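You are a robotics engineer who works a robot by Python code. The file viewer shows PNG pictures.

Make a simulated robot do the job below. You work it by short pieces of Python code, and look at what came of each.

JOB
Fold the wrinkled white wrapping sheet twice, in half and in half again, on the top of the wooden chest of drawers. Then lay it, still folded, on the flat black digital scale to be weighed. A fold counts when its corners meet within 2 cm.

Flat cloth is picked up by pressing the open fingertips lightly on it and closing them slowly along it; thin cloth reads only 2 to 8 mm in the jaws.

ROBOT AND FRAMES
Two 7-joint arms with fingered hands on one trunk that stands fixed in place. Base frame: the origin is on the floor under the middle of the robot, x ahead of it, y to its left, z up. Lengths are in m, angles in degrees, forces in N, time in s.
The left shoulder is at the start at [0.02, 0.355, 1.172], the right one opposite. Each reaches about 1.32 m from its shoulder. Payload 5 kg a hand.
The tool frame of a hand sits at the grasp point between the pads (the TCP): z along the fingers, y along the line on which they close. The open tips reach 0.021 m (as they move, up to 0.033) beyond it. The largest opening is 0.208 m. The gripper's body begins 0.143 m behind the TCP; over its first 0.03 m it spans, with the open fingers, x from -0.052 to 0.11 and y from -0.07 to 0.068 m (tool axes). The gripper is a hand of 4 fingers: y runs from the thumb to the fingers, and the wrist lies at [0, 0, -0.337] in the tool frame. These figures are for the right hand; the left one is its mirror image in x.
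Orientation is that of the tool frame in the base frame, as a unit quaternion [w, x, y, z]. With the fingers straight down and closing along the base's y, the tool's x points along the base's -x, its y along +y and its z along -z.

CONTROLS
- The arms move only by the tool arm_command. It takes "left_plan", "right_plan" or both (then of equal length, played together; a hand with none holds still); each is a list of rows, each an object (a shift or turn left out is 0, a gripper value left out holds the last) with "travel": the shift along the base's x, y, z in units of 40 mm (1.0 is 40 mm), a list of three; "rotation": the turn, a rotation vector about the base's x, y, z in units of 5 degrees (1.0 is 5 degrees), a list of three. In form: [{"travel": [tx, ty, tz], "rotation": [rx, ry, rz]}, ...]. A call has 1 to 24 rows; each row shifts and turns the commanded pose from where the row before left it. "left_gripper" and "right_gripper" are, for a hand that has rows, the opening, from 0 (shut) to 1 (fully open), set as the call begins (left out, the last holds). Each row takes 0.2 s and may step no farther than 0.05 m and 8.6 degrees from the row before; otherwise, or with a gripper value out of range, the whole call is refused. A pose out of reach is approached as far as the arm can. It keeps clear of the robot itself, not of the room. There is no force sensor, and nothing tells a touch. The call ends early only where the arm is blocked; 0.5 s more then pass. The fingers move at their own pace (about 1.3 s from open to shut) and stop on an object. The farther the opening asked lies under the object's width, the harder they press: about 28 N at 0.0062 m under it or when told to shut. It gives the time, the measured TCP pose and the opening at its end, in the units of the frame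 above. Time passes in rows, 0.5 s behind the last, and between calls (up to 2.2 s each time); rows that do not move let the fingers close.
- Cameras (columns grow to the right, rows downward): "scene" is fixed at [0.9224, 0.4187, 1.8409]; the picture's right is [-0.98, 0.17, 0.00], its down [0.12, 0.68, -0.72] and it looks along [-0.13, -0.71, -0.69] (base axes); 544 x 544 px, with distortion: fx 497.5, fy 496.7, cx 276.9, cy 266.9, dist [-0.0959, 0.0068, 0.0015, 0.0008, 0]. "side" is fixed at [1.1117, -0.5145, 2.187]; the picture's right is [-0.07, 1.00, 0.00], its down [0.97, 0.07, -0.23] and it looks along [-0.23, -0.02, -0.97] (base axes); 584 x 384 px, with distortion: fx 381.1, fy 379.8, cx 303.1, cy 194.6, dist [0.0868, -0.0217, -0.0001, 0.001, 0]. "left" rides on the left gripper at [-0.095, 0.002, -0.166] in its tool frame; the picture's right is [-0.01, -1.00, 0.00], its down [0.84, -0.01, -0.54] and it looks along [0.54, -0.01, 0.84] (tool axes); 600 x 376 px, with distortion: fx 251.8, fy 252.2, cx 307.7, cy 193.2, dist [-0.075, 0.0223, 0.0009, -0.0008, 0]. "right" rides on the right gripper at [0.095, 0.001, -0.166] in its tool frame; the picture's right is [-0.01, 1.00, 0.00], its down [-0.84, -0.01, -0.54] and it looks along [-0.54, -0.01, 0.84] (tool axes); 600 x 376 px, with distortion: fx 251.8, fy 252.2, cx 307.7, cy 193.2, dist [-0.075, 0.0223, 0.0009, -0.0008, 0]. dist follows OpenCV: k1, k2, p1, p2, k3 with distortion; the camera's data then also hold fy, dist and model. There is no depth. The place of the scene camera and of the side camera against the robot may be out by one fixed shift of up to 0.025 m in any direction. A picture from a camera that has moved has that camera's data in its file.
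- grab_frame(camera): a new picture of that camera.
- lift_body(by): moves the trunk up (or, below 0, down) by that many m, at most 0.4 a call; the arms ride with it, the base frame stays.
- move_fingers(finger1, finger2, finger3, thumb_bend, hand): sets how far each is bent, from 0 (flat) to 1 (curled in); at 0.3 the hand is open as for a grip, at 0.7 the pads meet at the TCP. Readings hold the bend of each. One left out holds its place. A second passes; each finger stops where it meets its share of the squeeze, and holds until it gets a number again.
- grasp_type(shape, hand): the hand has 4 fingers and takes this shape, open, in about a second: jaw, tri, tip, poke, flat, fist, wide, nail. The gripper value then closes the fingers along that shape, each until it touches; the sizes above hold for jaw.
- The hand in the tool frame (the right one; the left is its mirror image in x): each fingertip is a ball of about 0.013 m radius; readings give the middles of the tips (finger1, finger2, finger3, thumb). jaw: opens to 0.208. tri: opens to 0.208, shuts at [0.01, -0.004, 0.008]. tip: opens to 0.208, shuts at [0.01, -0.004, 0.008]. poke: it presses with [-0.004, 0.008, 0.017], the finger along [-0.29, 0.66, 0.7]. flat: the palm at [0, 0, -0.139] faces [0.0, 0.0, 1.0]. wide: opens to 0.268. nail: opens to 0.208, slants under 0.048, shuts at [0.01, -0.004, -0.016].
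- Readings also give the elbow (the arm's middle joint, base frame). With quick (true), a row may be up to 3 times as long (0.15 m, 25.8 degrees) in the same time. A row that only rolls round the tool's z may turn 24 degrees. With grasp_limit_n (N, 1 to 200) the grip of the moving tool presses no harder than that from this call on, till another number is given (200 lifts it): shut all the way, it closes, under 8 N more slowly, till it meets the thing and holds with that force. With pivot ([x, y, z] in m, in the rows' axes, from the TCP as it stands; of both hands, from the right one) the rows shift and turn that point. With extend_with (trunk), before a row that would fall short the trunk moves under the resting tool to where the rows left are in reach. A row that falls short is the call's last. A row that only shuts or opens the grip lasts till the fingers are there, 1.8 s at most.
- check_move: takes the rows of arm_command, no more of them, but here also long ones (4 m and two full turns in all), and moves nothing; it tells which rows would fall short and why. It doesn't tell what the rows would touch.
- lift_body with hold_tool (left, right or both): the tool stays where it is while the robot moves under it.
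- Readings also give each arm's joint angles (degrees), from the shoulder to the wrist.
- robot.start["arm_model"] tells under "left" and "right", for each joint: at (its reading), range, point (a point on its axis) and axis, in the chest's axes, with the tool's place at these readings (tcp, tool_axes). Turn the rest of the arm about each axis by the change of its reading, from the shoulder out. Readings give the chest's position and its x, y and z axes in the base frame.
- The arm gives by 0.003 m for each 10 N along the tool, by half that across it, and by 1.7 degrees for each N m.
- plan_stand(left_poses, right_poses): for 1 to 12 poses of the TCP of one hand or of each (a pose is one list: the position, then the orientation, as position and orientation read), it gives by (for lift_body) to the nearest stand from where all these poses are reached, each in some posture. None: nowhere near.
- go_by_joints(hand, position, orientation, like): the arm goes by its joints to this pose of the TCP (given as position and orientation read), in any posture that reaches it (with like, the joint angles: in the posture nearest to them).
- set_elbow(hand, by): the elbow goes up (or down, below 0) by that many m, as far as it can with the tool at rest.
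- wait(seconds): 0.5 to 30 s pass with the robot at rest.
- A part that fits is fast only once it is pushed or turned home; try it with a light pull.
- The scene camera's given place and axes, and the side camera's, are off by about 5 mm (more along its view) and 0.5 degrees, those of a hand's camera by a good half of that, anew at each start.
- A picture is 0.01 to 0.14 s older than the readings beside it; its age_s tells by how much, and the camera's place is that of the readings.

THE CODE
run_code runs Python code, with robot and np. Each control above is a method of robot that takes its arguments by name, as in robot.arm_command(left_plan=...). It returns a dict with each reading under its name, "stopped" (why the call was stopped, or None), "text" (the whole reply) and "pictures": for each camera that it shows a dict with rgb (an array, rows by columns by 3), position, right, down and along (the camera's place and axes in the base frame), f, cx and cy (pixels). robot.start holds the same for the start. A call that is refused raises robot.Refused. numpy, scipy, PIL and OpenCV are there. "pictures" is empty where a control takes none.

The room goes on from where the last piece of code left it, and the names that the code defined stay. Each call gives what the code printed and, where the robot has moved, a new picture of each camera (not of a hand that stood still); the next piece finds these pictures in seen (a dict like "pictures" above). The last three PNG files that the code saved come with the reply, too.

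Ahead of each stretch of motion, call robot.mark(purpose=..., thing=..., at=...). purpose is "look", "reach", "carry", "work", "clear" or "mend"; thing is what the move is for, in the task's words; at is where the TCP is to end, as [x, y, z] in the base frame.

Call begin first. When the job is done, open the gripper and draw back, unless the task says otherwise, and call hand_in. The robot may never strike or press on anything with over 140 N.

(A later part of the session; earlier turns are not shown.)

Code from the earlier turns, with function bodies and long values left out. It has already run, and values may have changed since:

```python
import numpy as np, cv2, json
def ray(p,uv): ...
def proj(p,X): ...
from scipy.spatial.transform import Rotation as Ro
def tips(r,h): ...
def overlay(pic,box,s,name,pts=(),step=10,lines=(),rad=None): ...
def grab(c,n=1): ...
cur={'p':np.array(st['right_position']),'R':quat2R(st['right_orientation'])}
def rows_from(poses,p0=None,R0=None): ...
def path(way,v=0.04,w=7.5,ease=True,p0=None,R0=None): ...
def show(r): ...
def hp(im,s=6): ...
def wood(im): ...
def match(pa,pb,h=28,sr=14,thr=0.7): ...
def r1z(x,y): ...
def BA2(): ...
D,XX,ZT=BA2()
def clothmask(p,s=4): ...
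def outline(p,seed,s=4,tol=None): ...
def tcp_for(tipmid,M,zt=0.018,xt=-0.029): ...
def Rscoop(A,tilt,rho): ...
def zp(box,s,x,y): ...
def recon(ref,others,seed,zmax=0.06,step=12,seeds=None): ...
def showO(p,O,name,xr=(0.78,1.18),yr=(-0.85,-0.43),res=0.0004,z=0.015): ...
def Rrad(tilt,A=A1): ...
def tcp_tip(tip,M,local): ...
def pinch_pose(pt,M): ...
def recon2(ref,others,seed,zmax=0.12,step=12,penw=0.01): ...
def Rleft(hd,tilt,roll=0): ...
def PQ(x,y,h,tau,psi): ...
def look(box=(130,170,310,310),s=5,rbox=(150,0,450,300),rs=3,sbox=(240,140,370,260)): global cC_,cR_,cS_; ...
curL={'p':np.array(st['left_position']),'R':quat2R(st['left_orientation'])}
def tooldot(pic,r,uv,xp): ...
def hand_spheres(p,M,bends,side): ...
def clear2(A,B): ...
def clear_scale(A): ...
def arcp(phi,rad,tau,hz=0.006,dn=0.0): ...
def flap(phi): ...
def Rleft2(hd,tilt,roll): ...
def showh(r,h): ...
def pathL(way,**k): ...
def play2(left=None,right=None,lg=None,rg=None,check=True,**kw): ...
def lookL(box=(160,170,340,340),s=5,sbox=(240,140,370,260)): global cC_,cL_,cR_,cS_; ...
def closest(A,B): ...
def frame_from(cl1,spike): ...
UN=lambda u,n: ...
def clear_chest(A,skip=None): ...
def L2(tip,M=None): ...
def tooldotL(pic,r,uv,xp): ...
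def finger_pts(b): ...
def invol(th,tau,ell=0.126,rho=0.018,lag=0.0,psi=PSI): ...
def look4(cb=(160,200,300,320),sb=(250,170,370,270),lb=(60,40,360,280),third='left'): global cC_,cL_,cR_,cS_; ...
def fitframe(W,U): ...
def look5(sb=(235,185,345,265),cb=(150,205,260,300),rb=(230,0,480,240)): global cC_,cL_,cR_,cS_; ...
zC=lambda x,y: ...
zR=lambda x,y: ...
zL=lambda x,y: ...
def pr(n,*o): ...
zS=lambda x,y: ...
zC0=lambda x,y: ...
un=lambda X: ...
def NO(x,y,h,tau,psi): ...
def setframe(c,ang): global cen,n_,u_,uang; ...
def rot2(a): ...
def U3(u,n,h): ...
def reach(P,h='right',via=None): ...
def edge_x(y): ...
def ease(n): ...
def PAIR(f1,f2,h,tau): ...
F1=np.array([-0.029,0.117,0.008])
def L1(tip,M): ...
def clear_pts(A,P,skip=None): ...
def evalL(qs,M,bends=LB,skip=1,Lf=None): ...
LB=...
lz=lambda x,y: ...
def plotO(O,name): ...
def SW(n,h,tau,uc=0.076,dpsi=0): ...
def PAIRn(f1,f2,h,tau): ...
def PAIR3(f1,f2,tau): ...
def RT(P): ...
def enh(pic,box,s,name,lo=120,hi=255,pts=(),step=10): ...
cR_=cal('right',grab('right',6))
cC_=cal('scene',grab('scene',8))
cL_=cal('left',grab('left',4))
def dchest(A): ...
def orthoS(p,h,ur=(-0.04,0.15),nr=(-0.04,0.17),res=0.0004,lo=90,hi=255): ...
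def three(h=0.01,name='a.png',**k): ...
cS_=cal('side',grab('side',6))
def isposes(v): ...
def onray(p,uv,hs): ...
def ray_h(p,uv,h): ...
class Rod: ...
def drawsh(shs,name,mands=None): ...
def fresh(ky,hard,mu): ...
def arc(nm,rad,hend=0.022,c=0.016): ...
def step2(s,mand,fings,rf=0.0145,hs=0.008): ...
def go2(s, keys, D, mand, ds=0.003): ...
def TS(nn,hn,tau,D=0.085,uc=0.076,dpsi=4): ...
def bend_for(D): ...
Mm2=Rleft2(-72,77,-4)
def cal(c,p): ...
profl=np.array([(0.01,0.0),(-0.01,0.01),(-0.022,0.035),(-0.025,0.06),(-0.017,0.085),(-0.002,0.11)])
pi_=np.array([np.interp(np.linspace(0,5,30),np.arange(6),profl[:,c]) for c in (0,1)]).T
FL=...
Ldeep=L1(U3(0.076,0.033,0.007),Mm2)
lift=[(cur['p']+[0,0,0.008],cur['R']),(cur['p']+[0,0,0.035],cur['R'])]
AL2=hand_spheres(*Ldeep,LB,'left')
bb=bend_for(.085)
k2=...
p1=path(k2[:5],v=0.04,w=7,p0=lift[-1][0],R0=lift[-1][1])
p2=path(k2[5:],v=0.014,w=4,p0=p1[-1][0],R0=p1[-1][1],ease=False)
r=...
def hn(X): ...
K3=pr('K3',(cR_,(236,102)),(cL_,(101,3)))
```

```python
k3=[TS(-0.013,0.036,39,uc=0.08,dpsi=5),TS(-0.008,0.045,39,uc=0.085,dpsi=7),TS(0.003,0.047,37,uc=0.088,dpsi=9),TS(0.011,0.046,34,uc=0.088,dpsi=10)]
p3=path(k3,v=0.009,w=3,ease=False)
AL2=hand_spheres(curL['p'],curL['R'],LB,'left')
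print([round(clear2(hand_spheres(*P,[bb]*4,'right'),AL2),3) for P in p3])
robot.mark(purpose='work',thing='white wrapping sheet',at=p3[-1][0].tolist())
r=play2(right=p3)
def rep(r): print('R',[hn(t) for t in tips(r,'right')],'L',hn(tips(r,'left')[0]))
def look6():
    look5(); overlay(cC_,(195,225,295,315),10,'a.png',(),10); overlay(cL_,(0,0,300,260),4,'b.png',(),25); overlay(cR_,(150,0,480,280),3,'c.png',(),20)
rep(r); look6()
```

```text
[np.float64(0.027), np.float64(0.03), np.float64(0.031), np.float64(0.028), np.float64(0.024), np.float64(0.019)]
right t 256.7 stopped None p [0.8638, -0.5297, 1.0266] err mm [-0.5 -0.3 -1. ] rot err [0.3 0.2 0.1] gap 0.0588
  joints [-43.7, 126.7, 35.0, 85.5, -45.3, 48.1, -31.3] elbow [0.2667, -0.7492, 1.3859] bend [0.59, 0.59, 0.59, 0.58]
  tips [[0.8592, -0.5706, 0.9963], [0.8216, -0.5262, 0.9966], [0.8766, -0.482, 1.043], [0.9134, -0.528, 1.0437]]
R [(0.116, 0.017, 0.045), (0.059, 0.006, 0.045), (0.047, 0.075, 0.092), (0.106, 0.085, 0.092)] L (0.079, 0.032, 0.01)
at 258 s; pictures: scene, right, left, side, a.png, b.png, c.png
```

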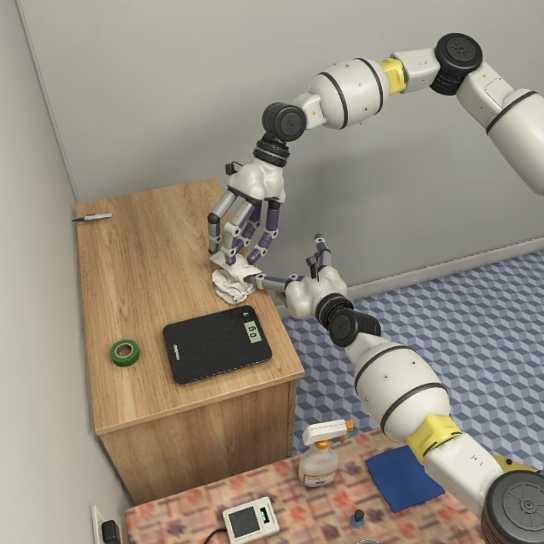

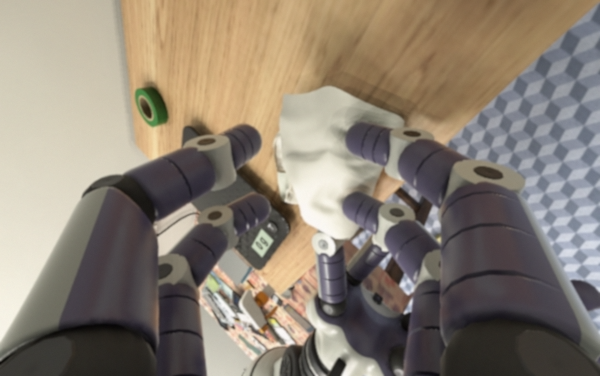

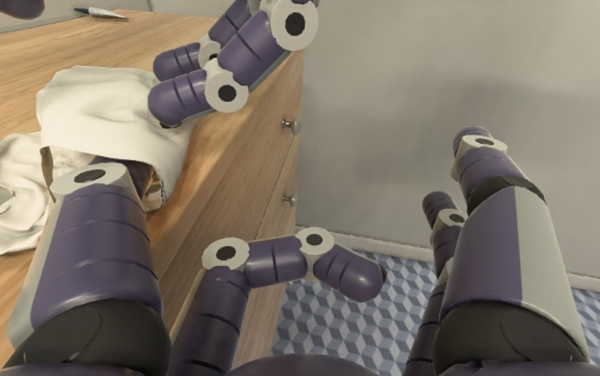

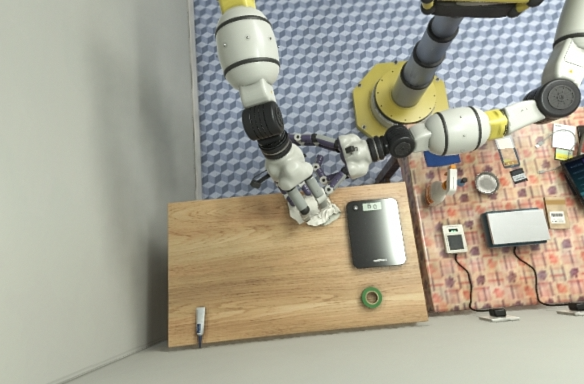

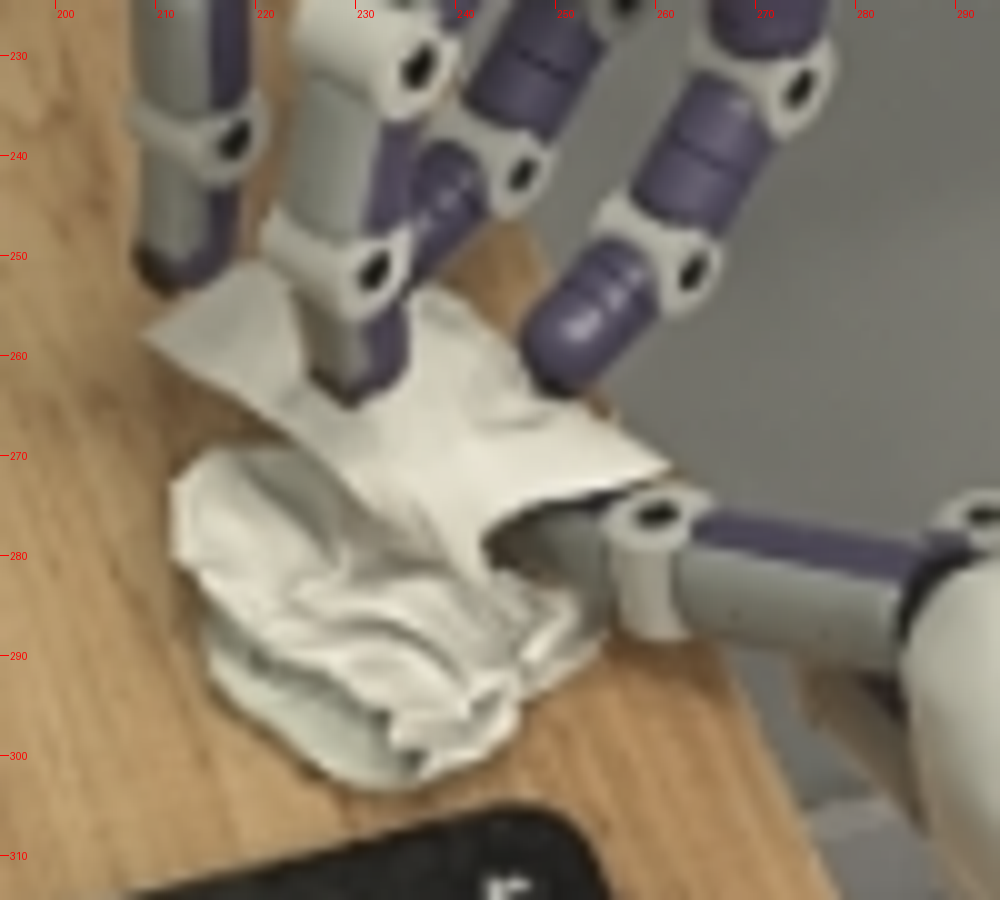

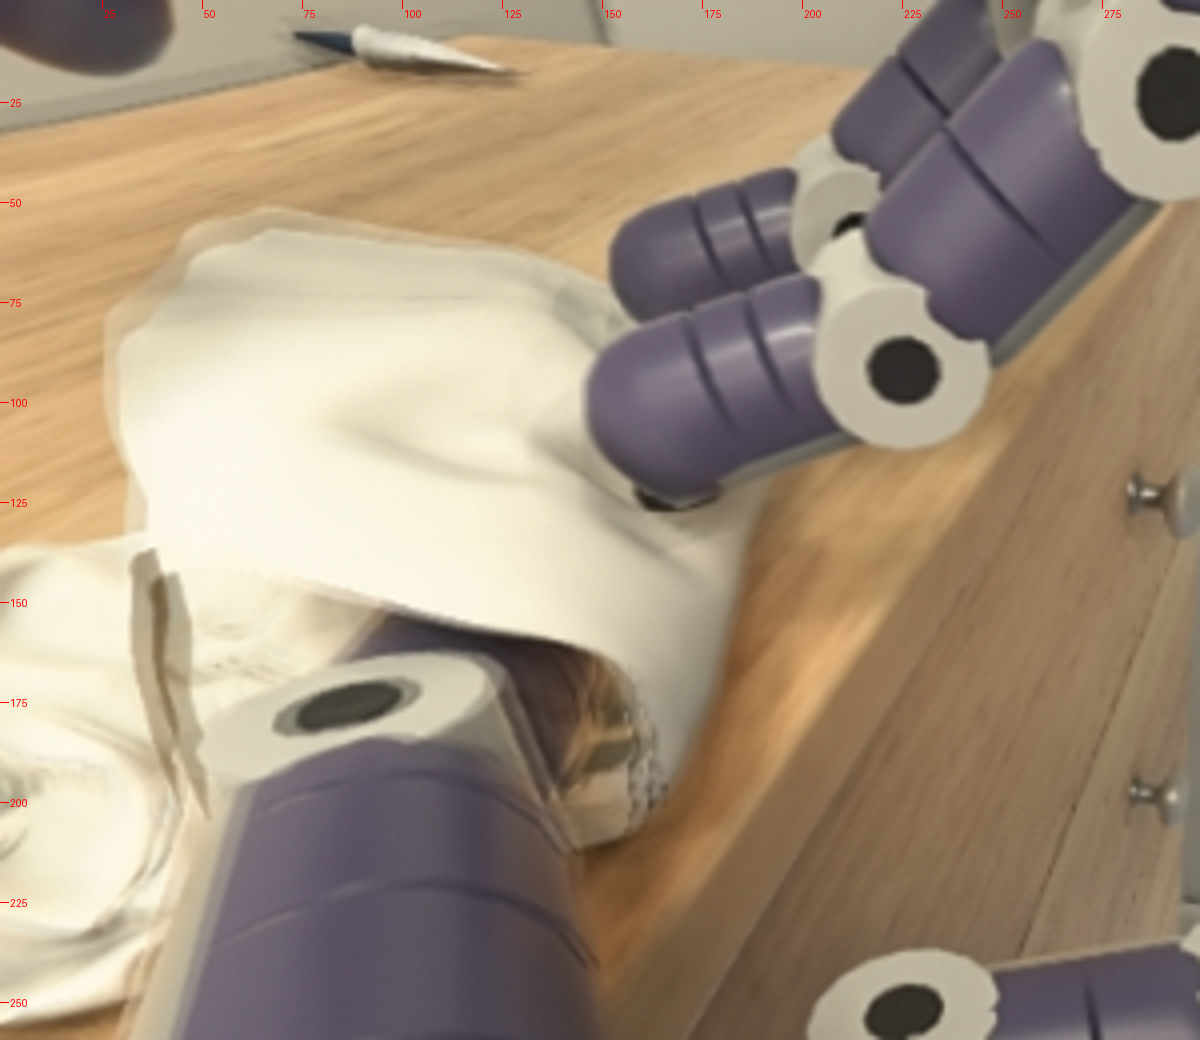

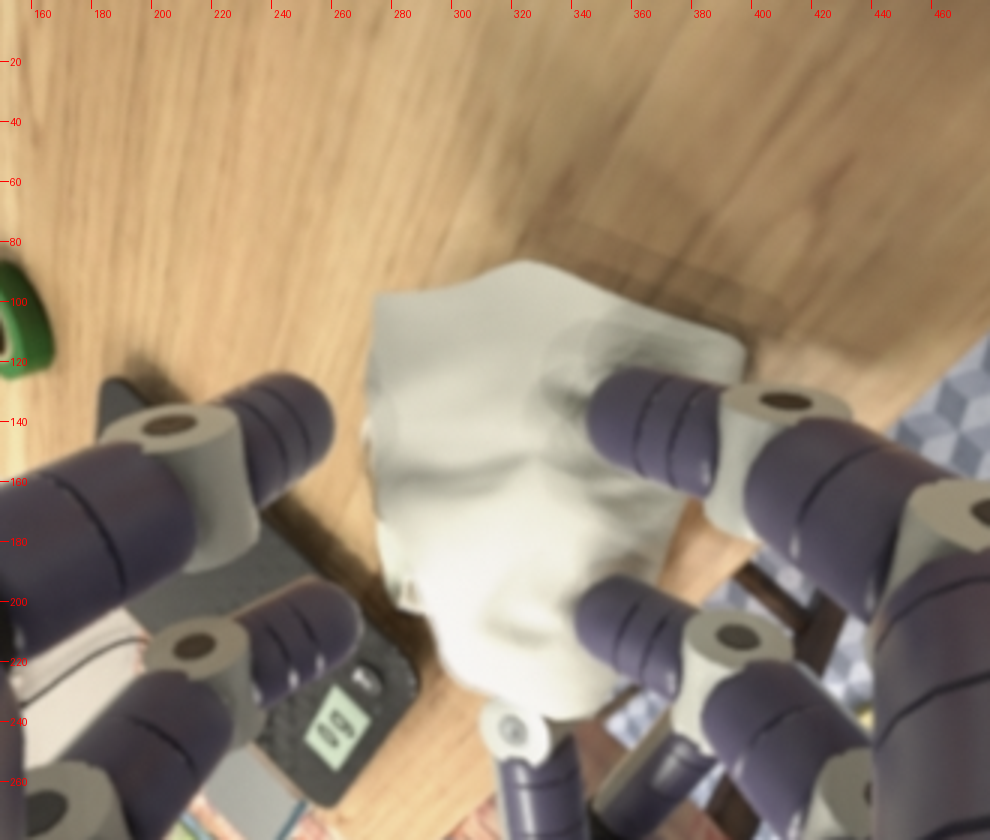

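```python
look5(); r=robot.grab_frame(camera='left'); rep(r)
K3=pr('K3',(cR_,(275,97.5)),(cC_,(208.3,258))); print(hn(K3))
Bm=pr('bump',(cR_,(324,86)),(cC_,(219,250))); print(hn(Bm))
Kk=pr('kink',(cR_,(398,115)),(cC_,(238,252.5))); print(hn(Kk))
overlay(cL_,(0,0,300,260),4,'a.png',[K3,Bm,Kk],25); overlay(cS_,(275,175,350,235),13,'b.png',[K3,Bm,Kk],10); three(0.008,'c.png')
```

```text
Traceback (most recent call last):
  File "code156", line 1, in <module>
    look5(); r=robot.grab_frame(camera='left'); rep(r)
                                                ~~~^^^
  File "code155", line 7, in rep
    def rep(r): print('R',[hn(t) for t in tips(r,'right')],'L',hn(tips(r,'left')[0]))
                                          ~~~~^^^^^^^^^^^
  File "code4", line 6, in tips
    def tips(r,h): return np.array(r[h+'_position'])+np.array(r[h+'_fingertips'])@quat2R(r[h+'_orientation']).T
                                   ~^^^^^^^^^^^^^^^
KeyError: 'right_position'
at 258 s; pictures: a.png, b.png, c.png
```

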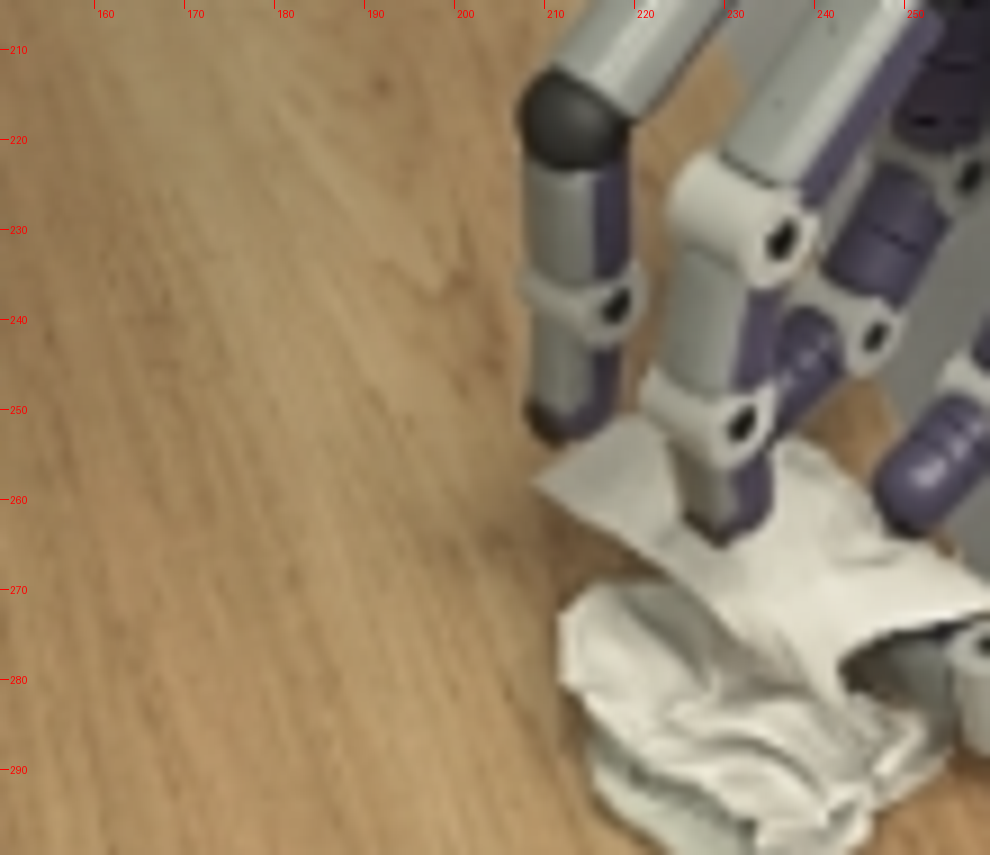

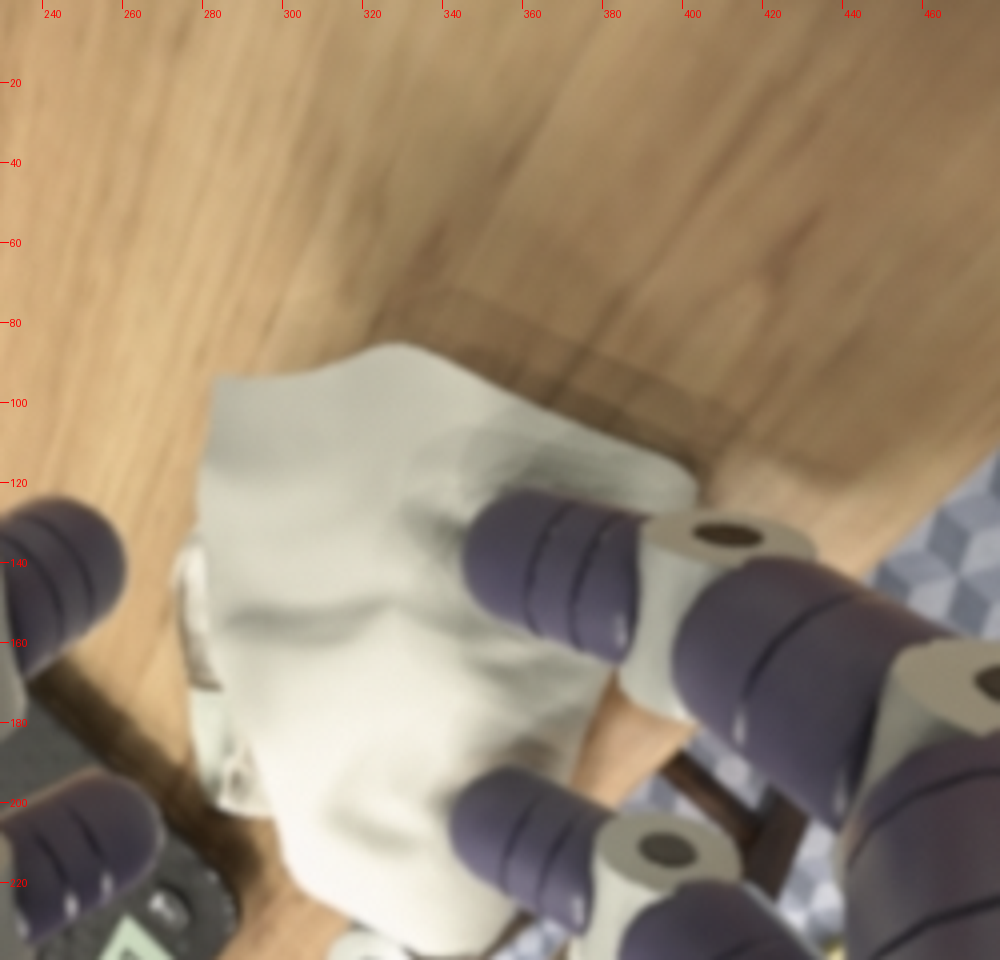

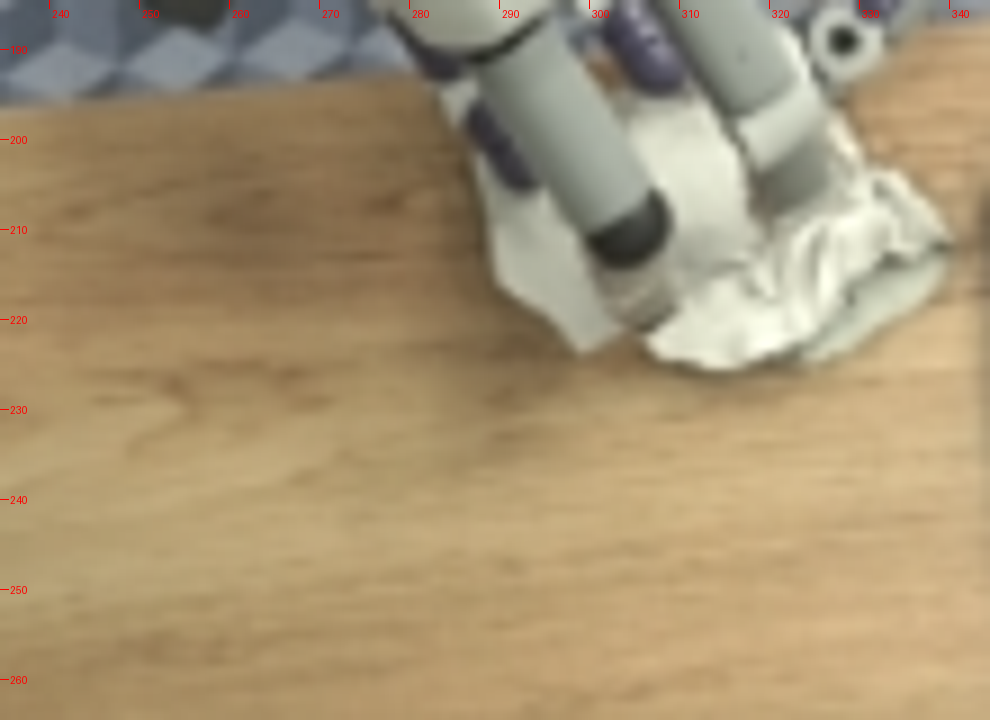

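```python
K3=pr('K3',(cR_,(283,93.5)),(cC_,(208.3,258.2)),(cS_,(299,223.6))); print(hn(K3))
Bm=pr('bump',(cR_,(328,85)),(cC_,(219,250.5)),(cS_,(289.3,215.5))); print(hn(Bm))
Kk=pr('kink',(cR_,(402,117)),(cC_,(238,252.5)),(cS_,(283.5,194.5))); print(hn(Kk))
K1=pr('K1a',(cC_,(212,280)),(cS_,(307,223.7))); print(hn(K1))
overlay(cL_,(0,0,300,260),4,'a.png',[K3,Bm,Kk],25); three(0.008,'c.png')
```

```text
K3 [ 0.929 -0.546  0.997] h 46 [[0.5, 0.6], [0.1, -0.1], [-0.0, 0.3]]
(0.129, 0.089, 0.046)
bump [ 0.903 -0.578  0.993] h 41 [[3.3, 2.1], [-1.3, -0.3], [0.4, -0.1]]
(0.144, 0.051, 0.041)
kink [ 0.845 -0.597  0.969] h 17 [[12.5, 5.3], [1.5, -2.7], [2.1, 4.5]]
(0.132, -0.009, 0.017)
K1a [ 0.923 -0.521  0.945] h -7 [[1.4, -0.5], [0.1, 1.2]]
(0.104, 0.096, -0.007)
at 258 s; pictures: a.png, c.png
```

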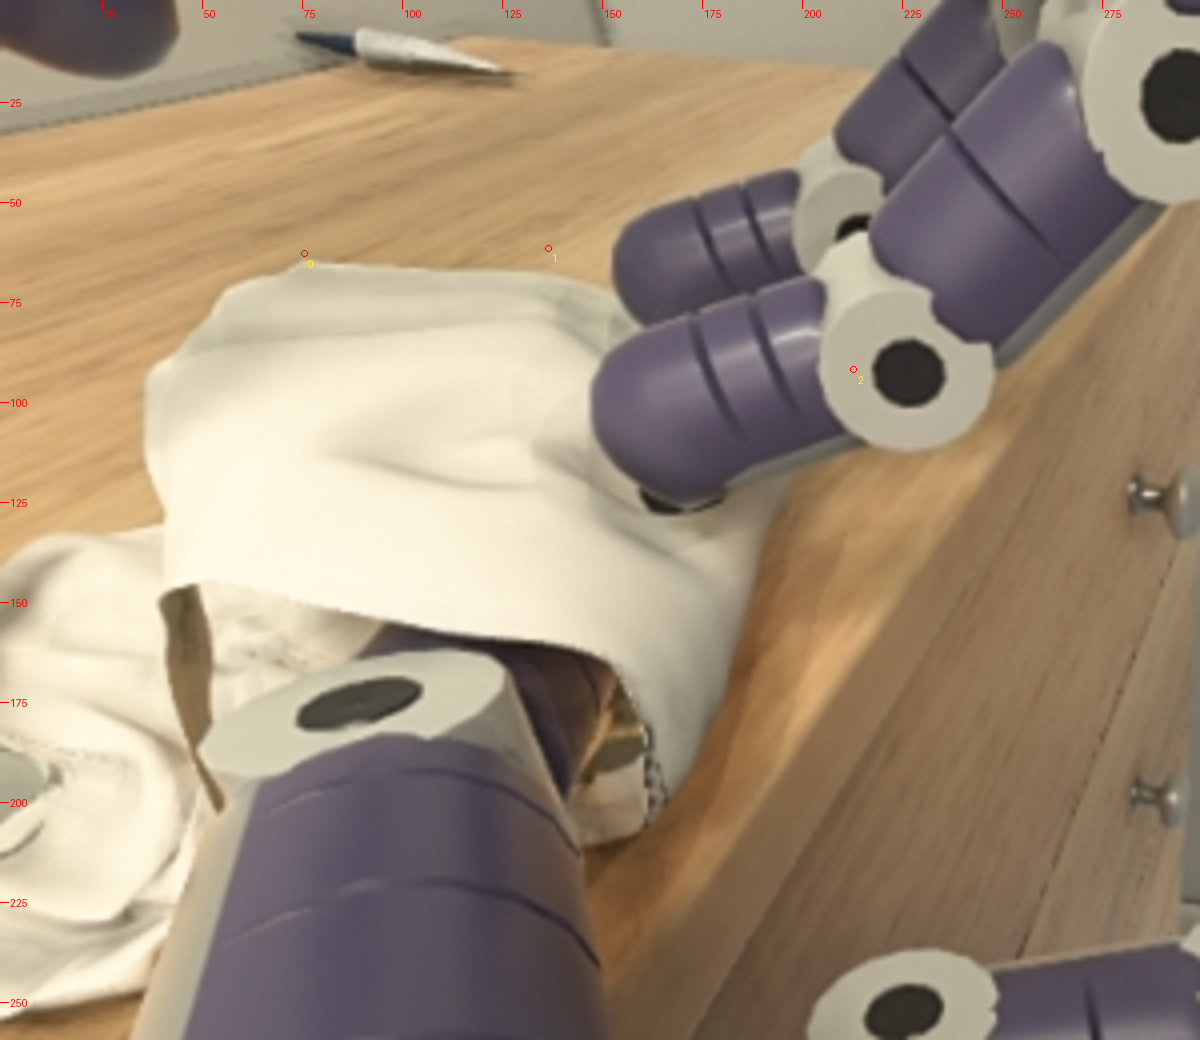

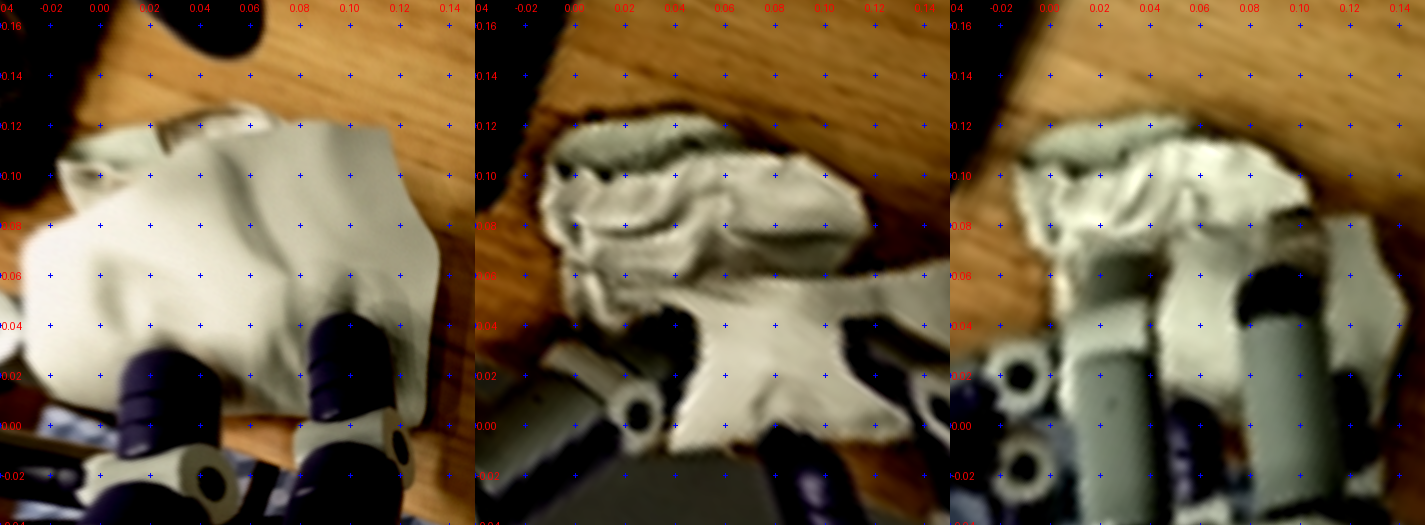

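```python
def P3(f1,f2,tau,D_=0.085):
    a,b=U3(*f1),U3(*f2); d=b-a; psi=np.degrees(np.arctan2(d[1],d[0]))-90
    M=Rrad(tau,psi); el=np.arctan2(d[2],np.hypot(d[0],d[1]))
    ax=np.array([np.cos(np.radians(psi)),np.sin(np.radians(psi)),0]); M=Ro.from_rotvec(ax*el).as_matrix()@M
    return (a-M@np.array([.029,D_/2,.008]),M)
k4=[P3((0.115,0.022,0.039),(0.061,0.003,0.046),33),P3((0.113,0.028,0.031),(0.063,0.002,0.047),31)]
p4=path(k4,v=0.006,w=3,ease=False)
print(len(p4),[round(clear2(hand_spheres(*P,[bb]*4,'right'),AL2),3) for P in p4])
robot.mark(purpose='work',thing='white wrapping sheet',at=p4[-1][0].tolist())
r=play2(right=p4)
rep(r); look6()
```

```text
9 [np.float64(0.019), np.float64(0.02), np.float64(0.021), np.float64(0.021), np.float64(0.022), np.float64(0.022), np.float64(0.021), np.float64(0.02), np.float64(0.018)]
right t 260.3 stopped None p [0.8685, -0.5247, 1.0168] err mm [ 0.  -0.3 -1. ] rot err [ 0.4 -0.2  0. ] gap 0.0594
  joints [-62.1, 135.3, 47.0, 55.3, -26.3, 79.1, -56.5] elbow [0.3687, -0.6964, 1.3259] bend [0.59, 0.59, 0.59, 0.58]
  tips [[0.8675, -0.5619, 0.9812], [0.8208, -0.5328, 0.9967], [0.8709, -0.4775, 1.0385], [0.9182, -0.5092, 1.0233]]
R [(0.113, 0.028, 0.03), (0.064, 0.002, 0.045), (0.041, 0.073, 0.087), (0.092, 0.098, 0.072)] L (0.079, 0.035, 0.01)
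at 261 s; pictures: scene, right, left, side, a.png, b.png, c.png
```

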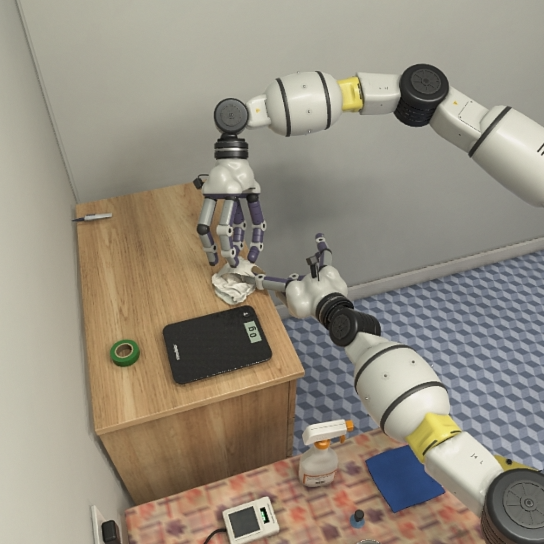

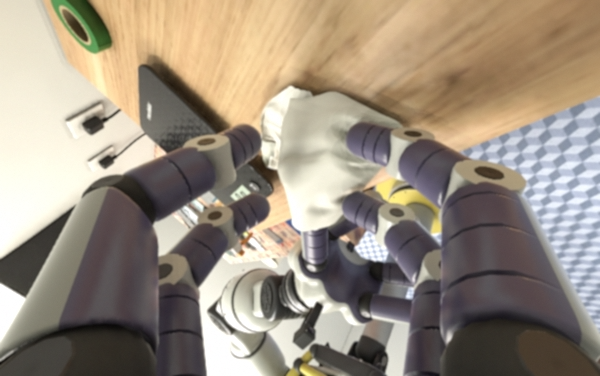

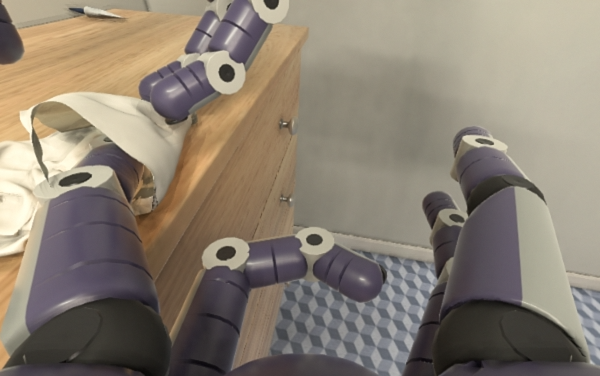

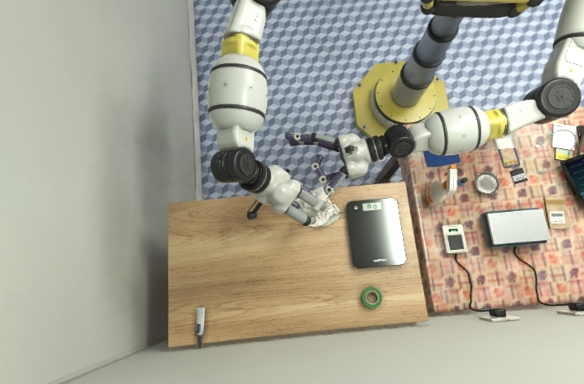

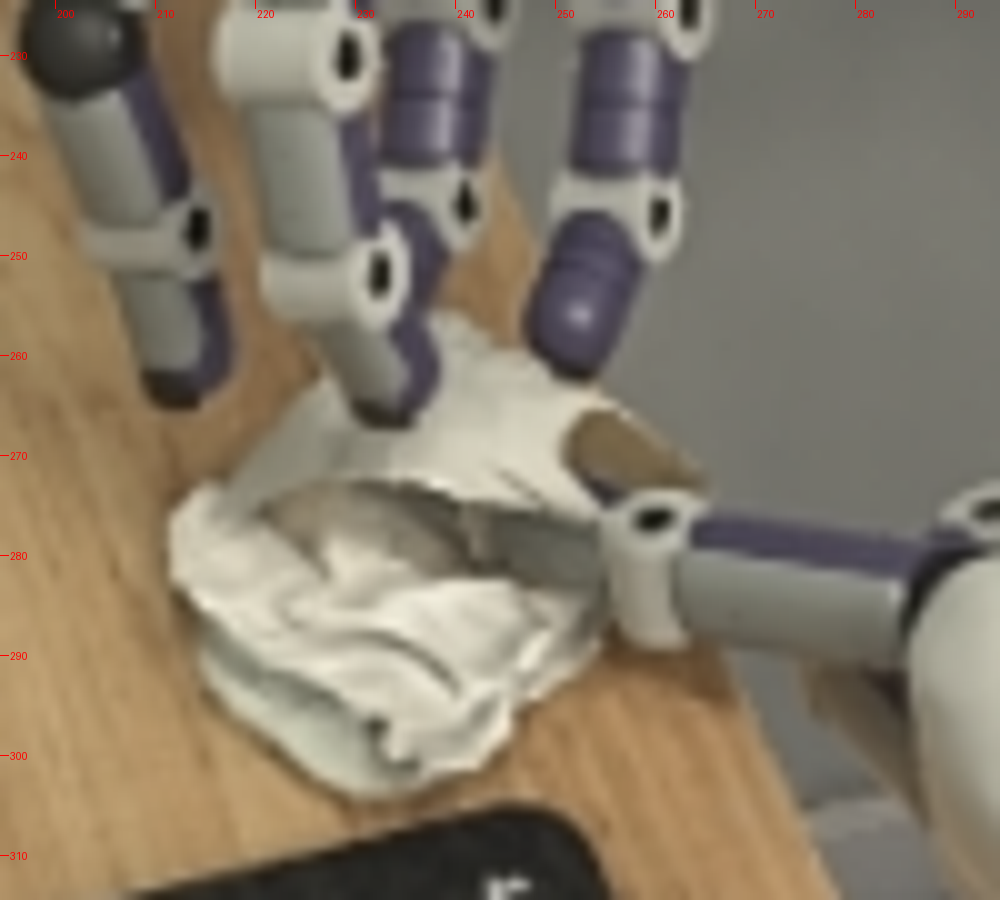

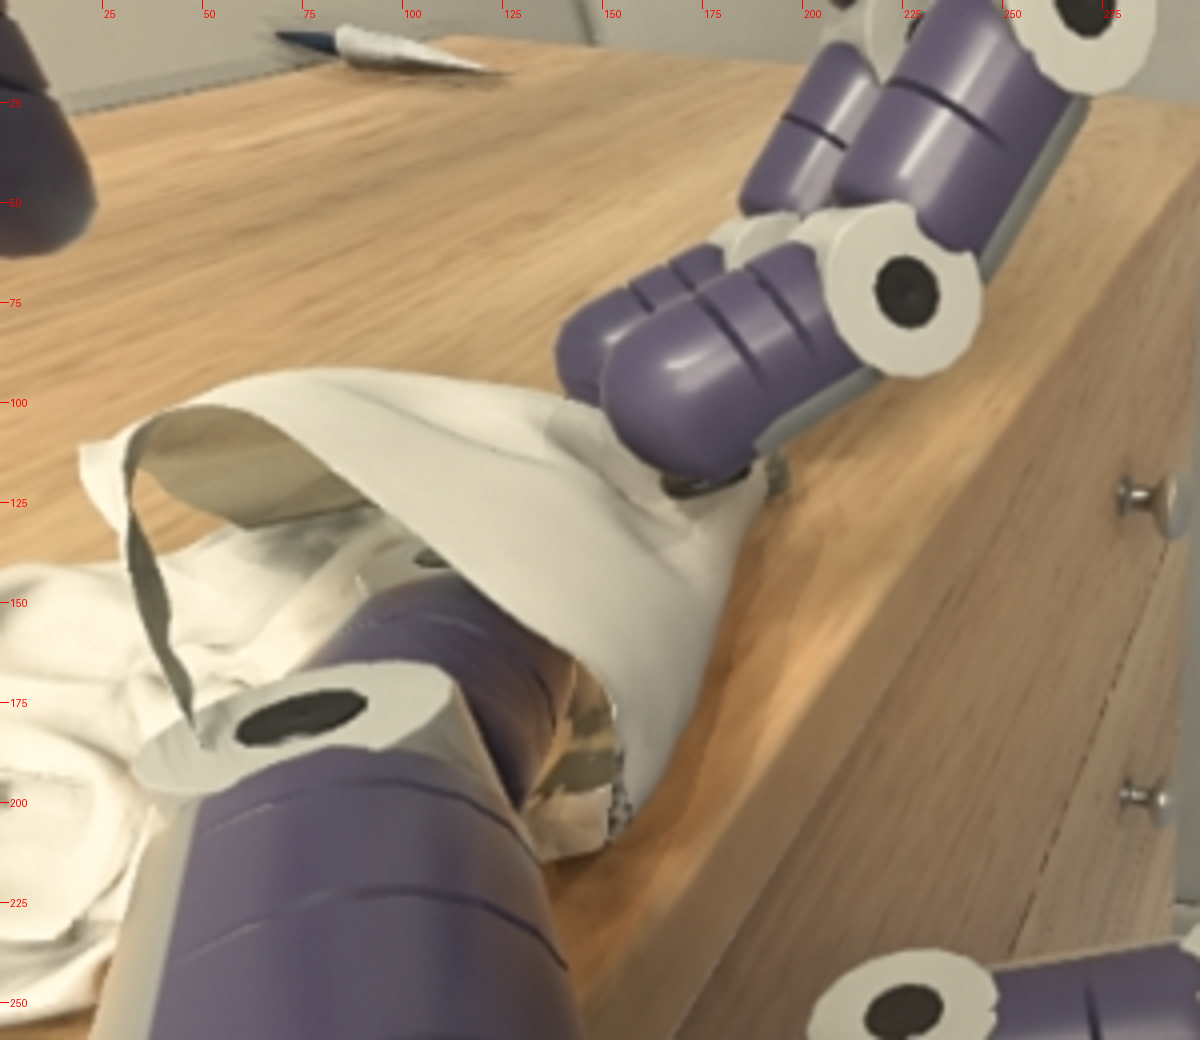

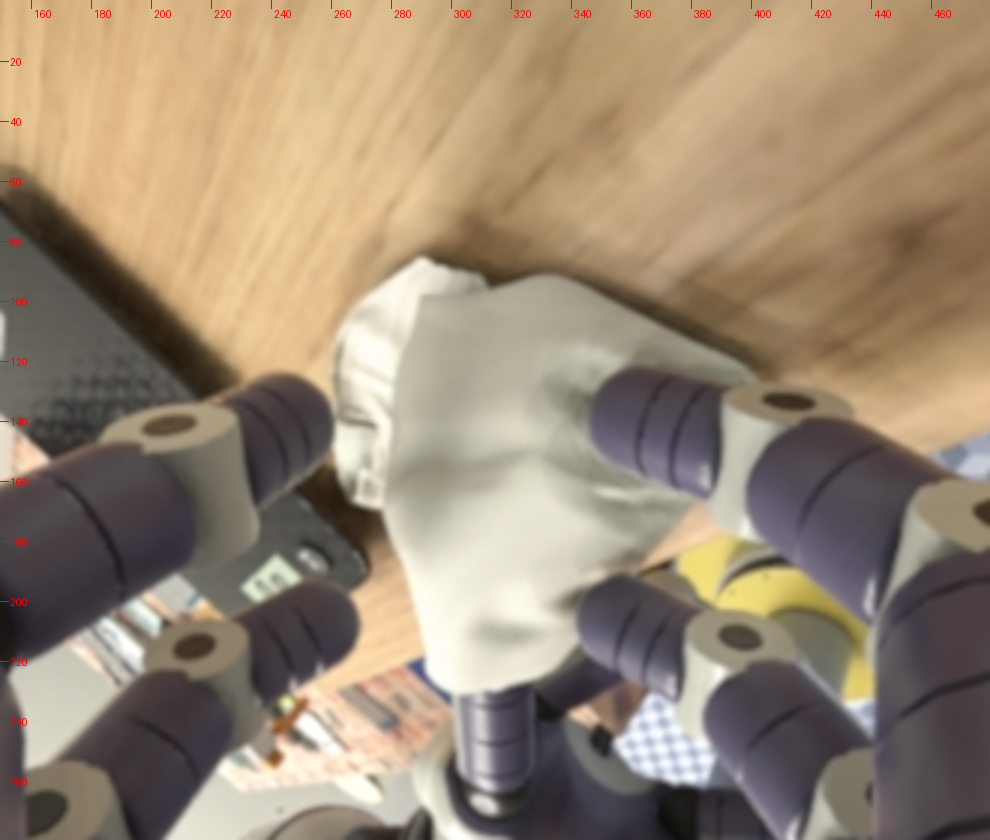

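```python
cR_=cal('right',grab('right',5)); cC_=cal('scene',grab('scene',8)); cL_=cal('left',grab('left',3)); cS_=cal('side',grab('side',6))
enh(cR_,(245,70,345,180),9,'a.png',130,255,(),10); enh(cC_,(205,255,255,300),20,'b.png',110,255,(),5); three(0.01,'c.png')
for uv in [(19,111),(62,131)]:
    X=pr('K3?',(cR_,(290,98)),(cL_,uv)); print(hn(X),proj(cC_,X).round(1))
```

```text
K3? [ 0.925 -0.508  0.973] h 22 [[-14.6, 2.5], [25.3, 6.3]]
(0.094, 0.104, 0.022) [[212.1 274.9]]
K3? [ 0.919 -0.511  0.962] h 10 [[-0.9, 0.1], [1.3, 0.3]]
(0.093, 0.098, 0.01) [[214.6 277.3]]
at 261 s; pictures: a.png, b.png, c.png
```

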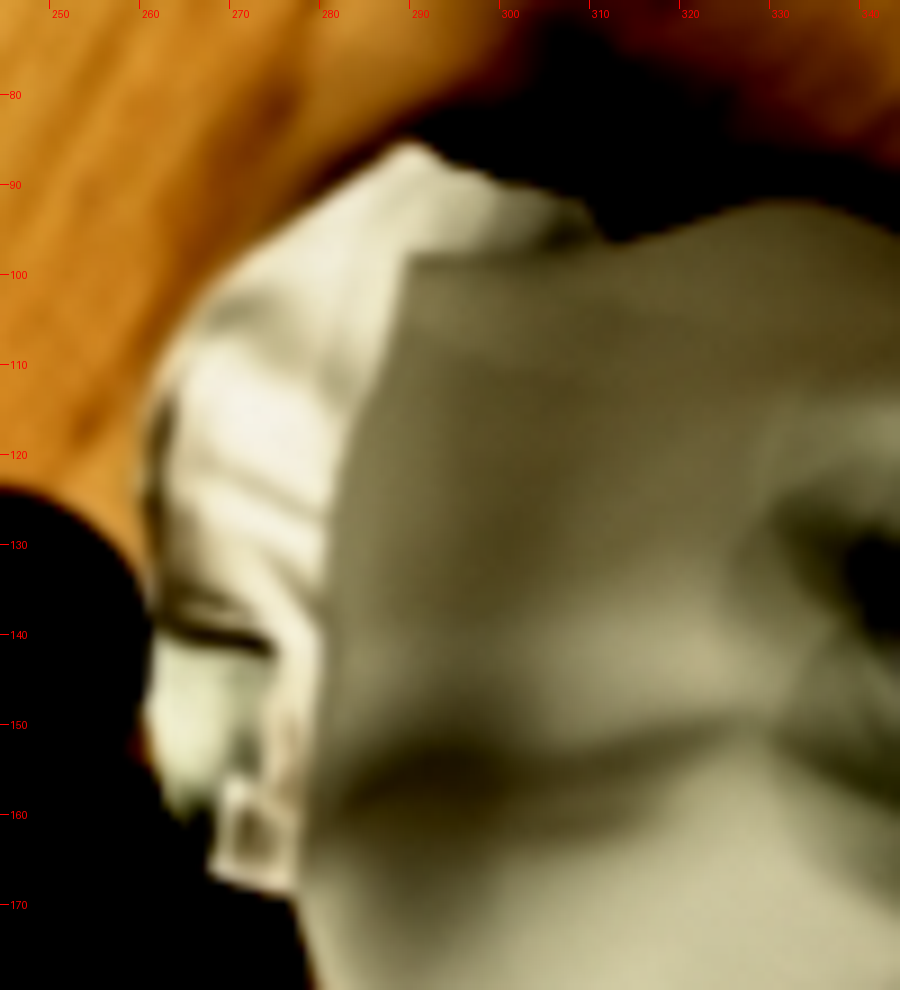

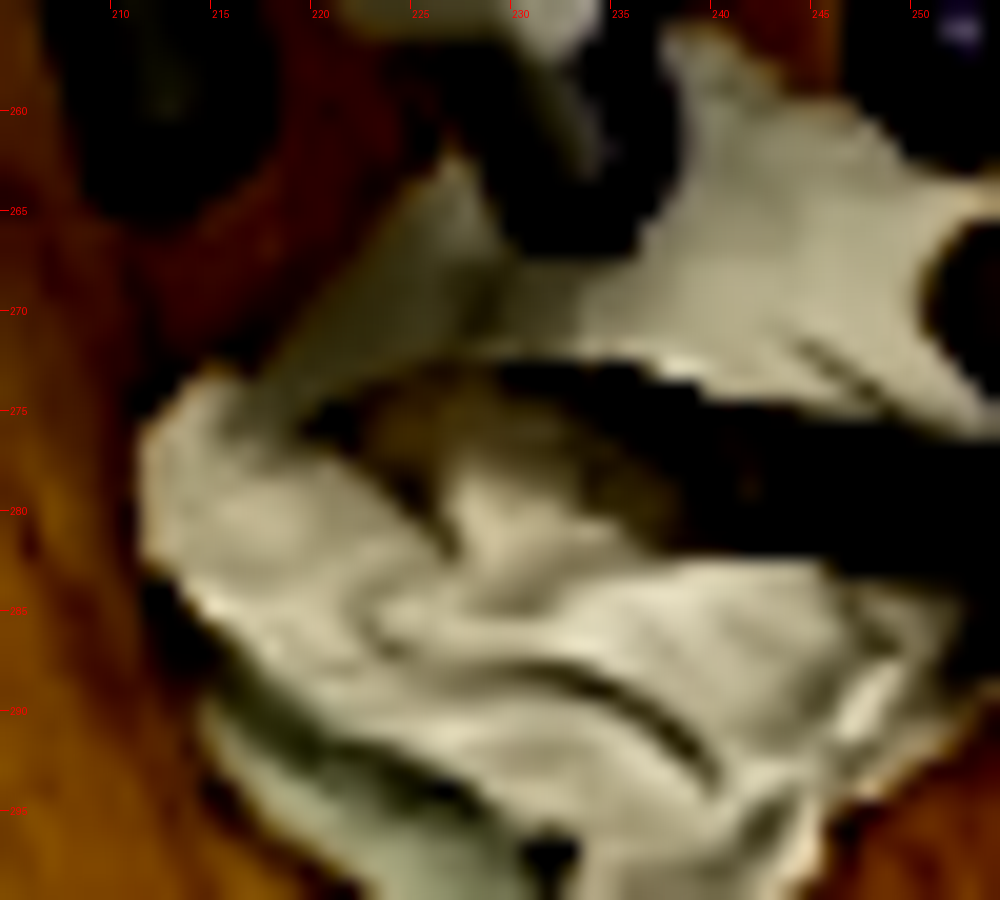

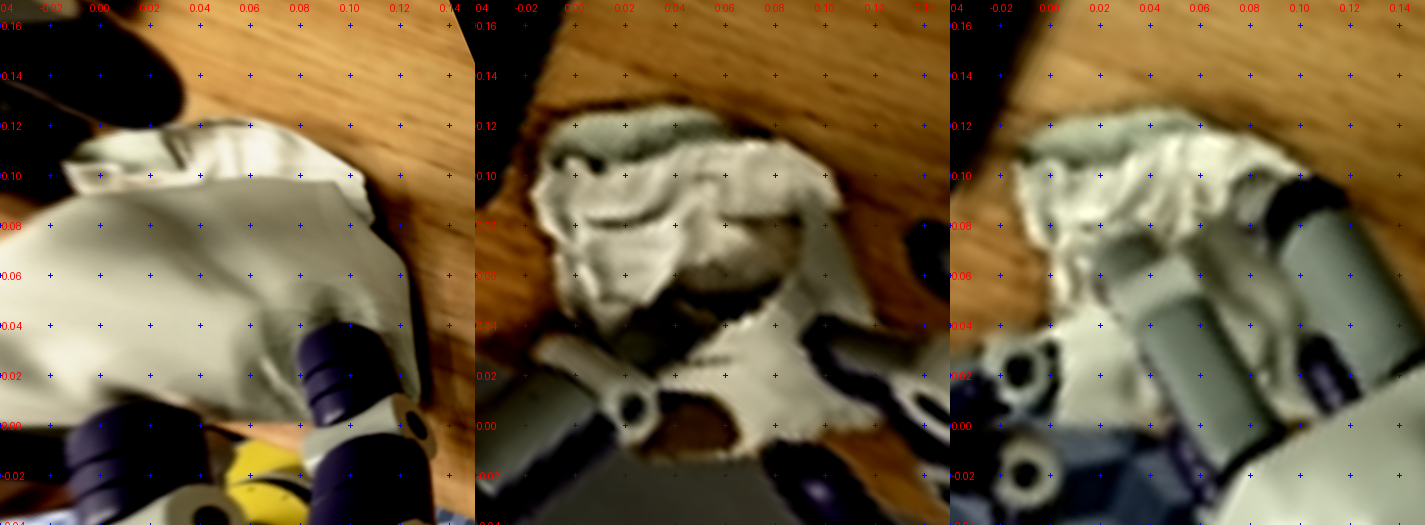

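```python
BR=[bb,bb,0.69,0.69]
kR=[P3((0.113,0.029,0.023),(0.064,0.003,0.044),29)]
kR2=[P3((0.113,0.029,0.019),(0.061,0.005,0.033),20),P3((0.113,0.029,0.016),(0.060,0.006,0.021),9),P3((0.113,0.029,0.0135),(0.060,0.006,0.0135),2)]
pRa=path(kR,v=0.004,w=3,ease=False); pRb=path(kR2,v=0.012,w=4,p0=pRa[-1][0],R0=pRa[-1][1])
kL=[L1(U3(0.074,0.033,0.0135),Mm2),L1(U3(0.045,0.033,0.019),Mm2),L1(U3(0.0,0.03,0.031),Mm2),L1(U3(-0.04,0.022,0.046),Mm2)]
pLa=pathL(kL,v=0.025,w=4)
seqR=pRa+[pRa[-1]]*(len(pLa)-2)+pRb; seqL=[(curL['p'],curL['R'])]*len(pRa)+pLa; seqL+=[seqL[-1]]*(len(seqR)-len(seqL))
print(len(pRa),len(pLa),len(pRb),len(seqR))
for a_,b_ in zip(seqR,seqL):
    A=hand_spheres(*a_,BR,'right'); B=hand_spheres(*b_,LB,'left'); th=a_[0]+a_[1]@np.array([.029,-.0155,.008]); f3=a_[0]+a_[1]@np.array([-.029,-.0155,.008])
    print(hn(th),hn(f3),'L',hn(b_[0]+b_[1]@F1),round(clear2(A,B),3),round(dchest(B)[B[2]!=0].min(),3))
print(robot.check_move(right_plan=rows_from(seqR,cur['p'],cur['R']),left_plan=rows_from(seqL,curL['p'],curL['R']))['text'][:600])
```

```text
3 7 10 18
(0.098, 0.077, 0.056) (0.049, 0.051, 0.074) L (0.076, 0.033, 0.007) 0.017 0.019
(0.098, 0.078, 0.053) (0.049, 0.052, 0.072) L (0.076, 0.033, 0.007) 0.016 0.019
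(0.098, 0.078, 0.049) (0.05, 0.053, 0.07) L (0.076, 0.033, 0.007) 0.015 0.019
(0.098, 0.078, 0.049) (0.05, 0.053, 0.07) L (0.072, 0.033, 0.015) 0.015 0.021
(0.098, 0.078, 0.049) (0.05, 0.053, 0.07) L (0.05, 0.033, 0.018) 0.016 0.028
(0.098, 0.078, 0.049) (0.05, 0.053, 0.07) L (0.029, 0.032, 0.023) 0.025 0.036
(0.098, 0.078, 0.049) (0.05, 0.053, 0.07) L (0.009, 0.031, 0.028) 0.037 0.044
(0.098, 0.078, 0.049) (0.05, 0.053, 0.07) L (-0.011, 0.028, 0.035) 0.049 0.054
(0.097, 0.079, 0.047) (0.049, 0.054, 0.067) L (-0.03, 0.024, 0.042) 0.062 0.064
(0.096, 0.08, 0.044) (0.046, 0.055, 0.061) L (-0.04, 0.022, 0.046) 0.068 0.07
(0.095, 0.08, 0.04) (0.044, 0.056, 0.055) L (-0.04, 0.022, 0.046) 0.065 0.07
(0.094, 0.081, 0.036) (0.042, 0.057, 0.049) L (-0.04, 0.022, 0.046) 0.064 0.07
(0.093, 0.081, 0.033) (0.041, 0.058, 0.043) L (-0.04, 0.022, 0.046) 0.062 0.07
(0.092, 0.082, 0.029) (0.039, 0.058, 0.037) L (-0.04, 0.022, 0.046) 0.062 0.07
(0.091, 0.082, 0.026) (0.038, 0.059, 0.031) L (-0.04, 0.022, 0.046) 0.062 0.07
(0.09, 0.082, 0.022) (0.037, 0.059, 0.025) L (-0.04, 0.022, 0.046) 0.062 0.07
(0.09, 0.082, 0.018) (0.037, 0.059, 0.019) L (-0.04, 0.022, 0.046) 0.063 0.07
(0.09, 0.082, 0.016) (0.037, 0.059, 0.016) L (-0.04, 0.022, 0.046) 0.063 0.07
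every row is in reach
left fingertips at the last pose, as now bent (base frame): [[0.789, -0.432, 0.997], [0.613, -0.398, 0.969], [0.559, -0.497, 0.957], [0.559, -0.51, 1.014]]
right fingertips at the last pose, as now bent (base frame): [[0.868, -0.562, 0.964], [0.822, -0.527, 0.965], [0.873, -0.459, 0.966], [0.92, -0.495, 0.967]]
at 261 s; pictures: scene, side
```

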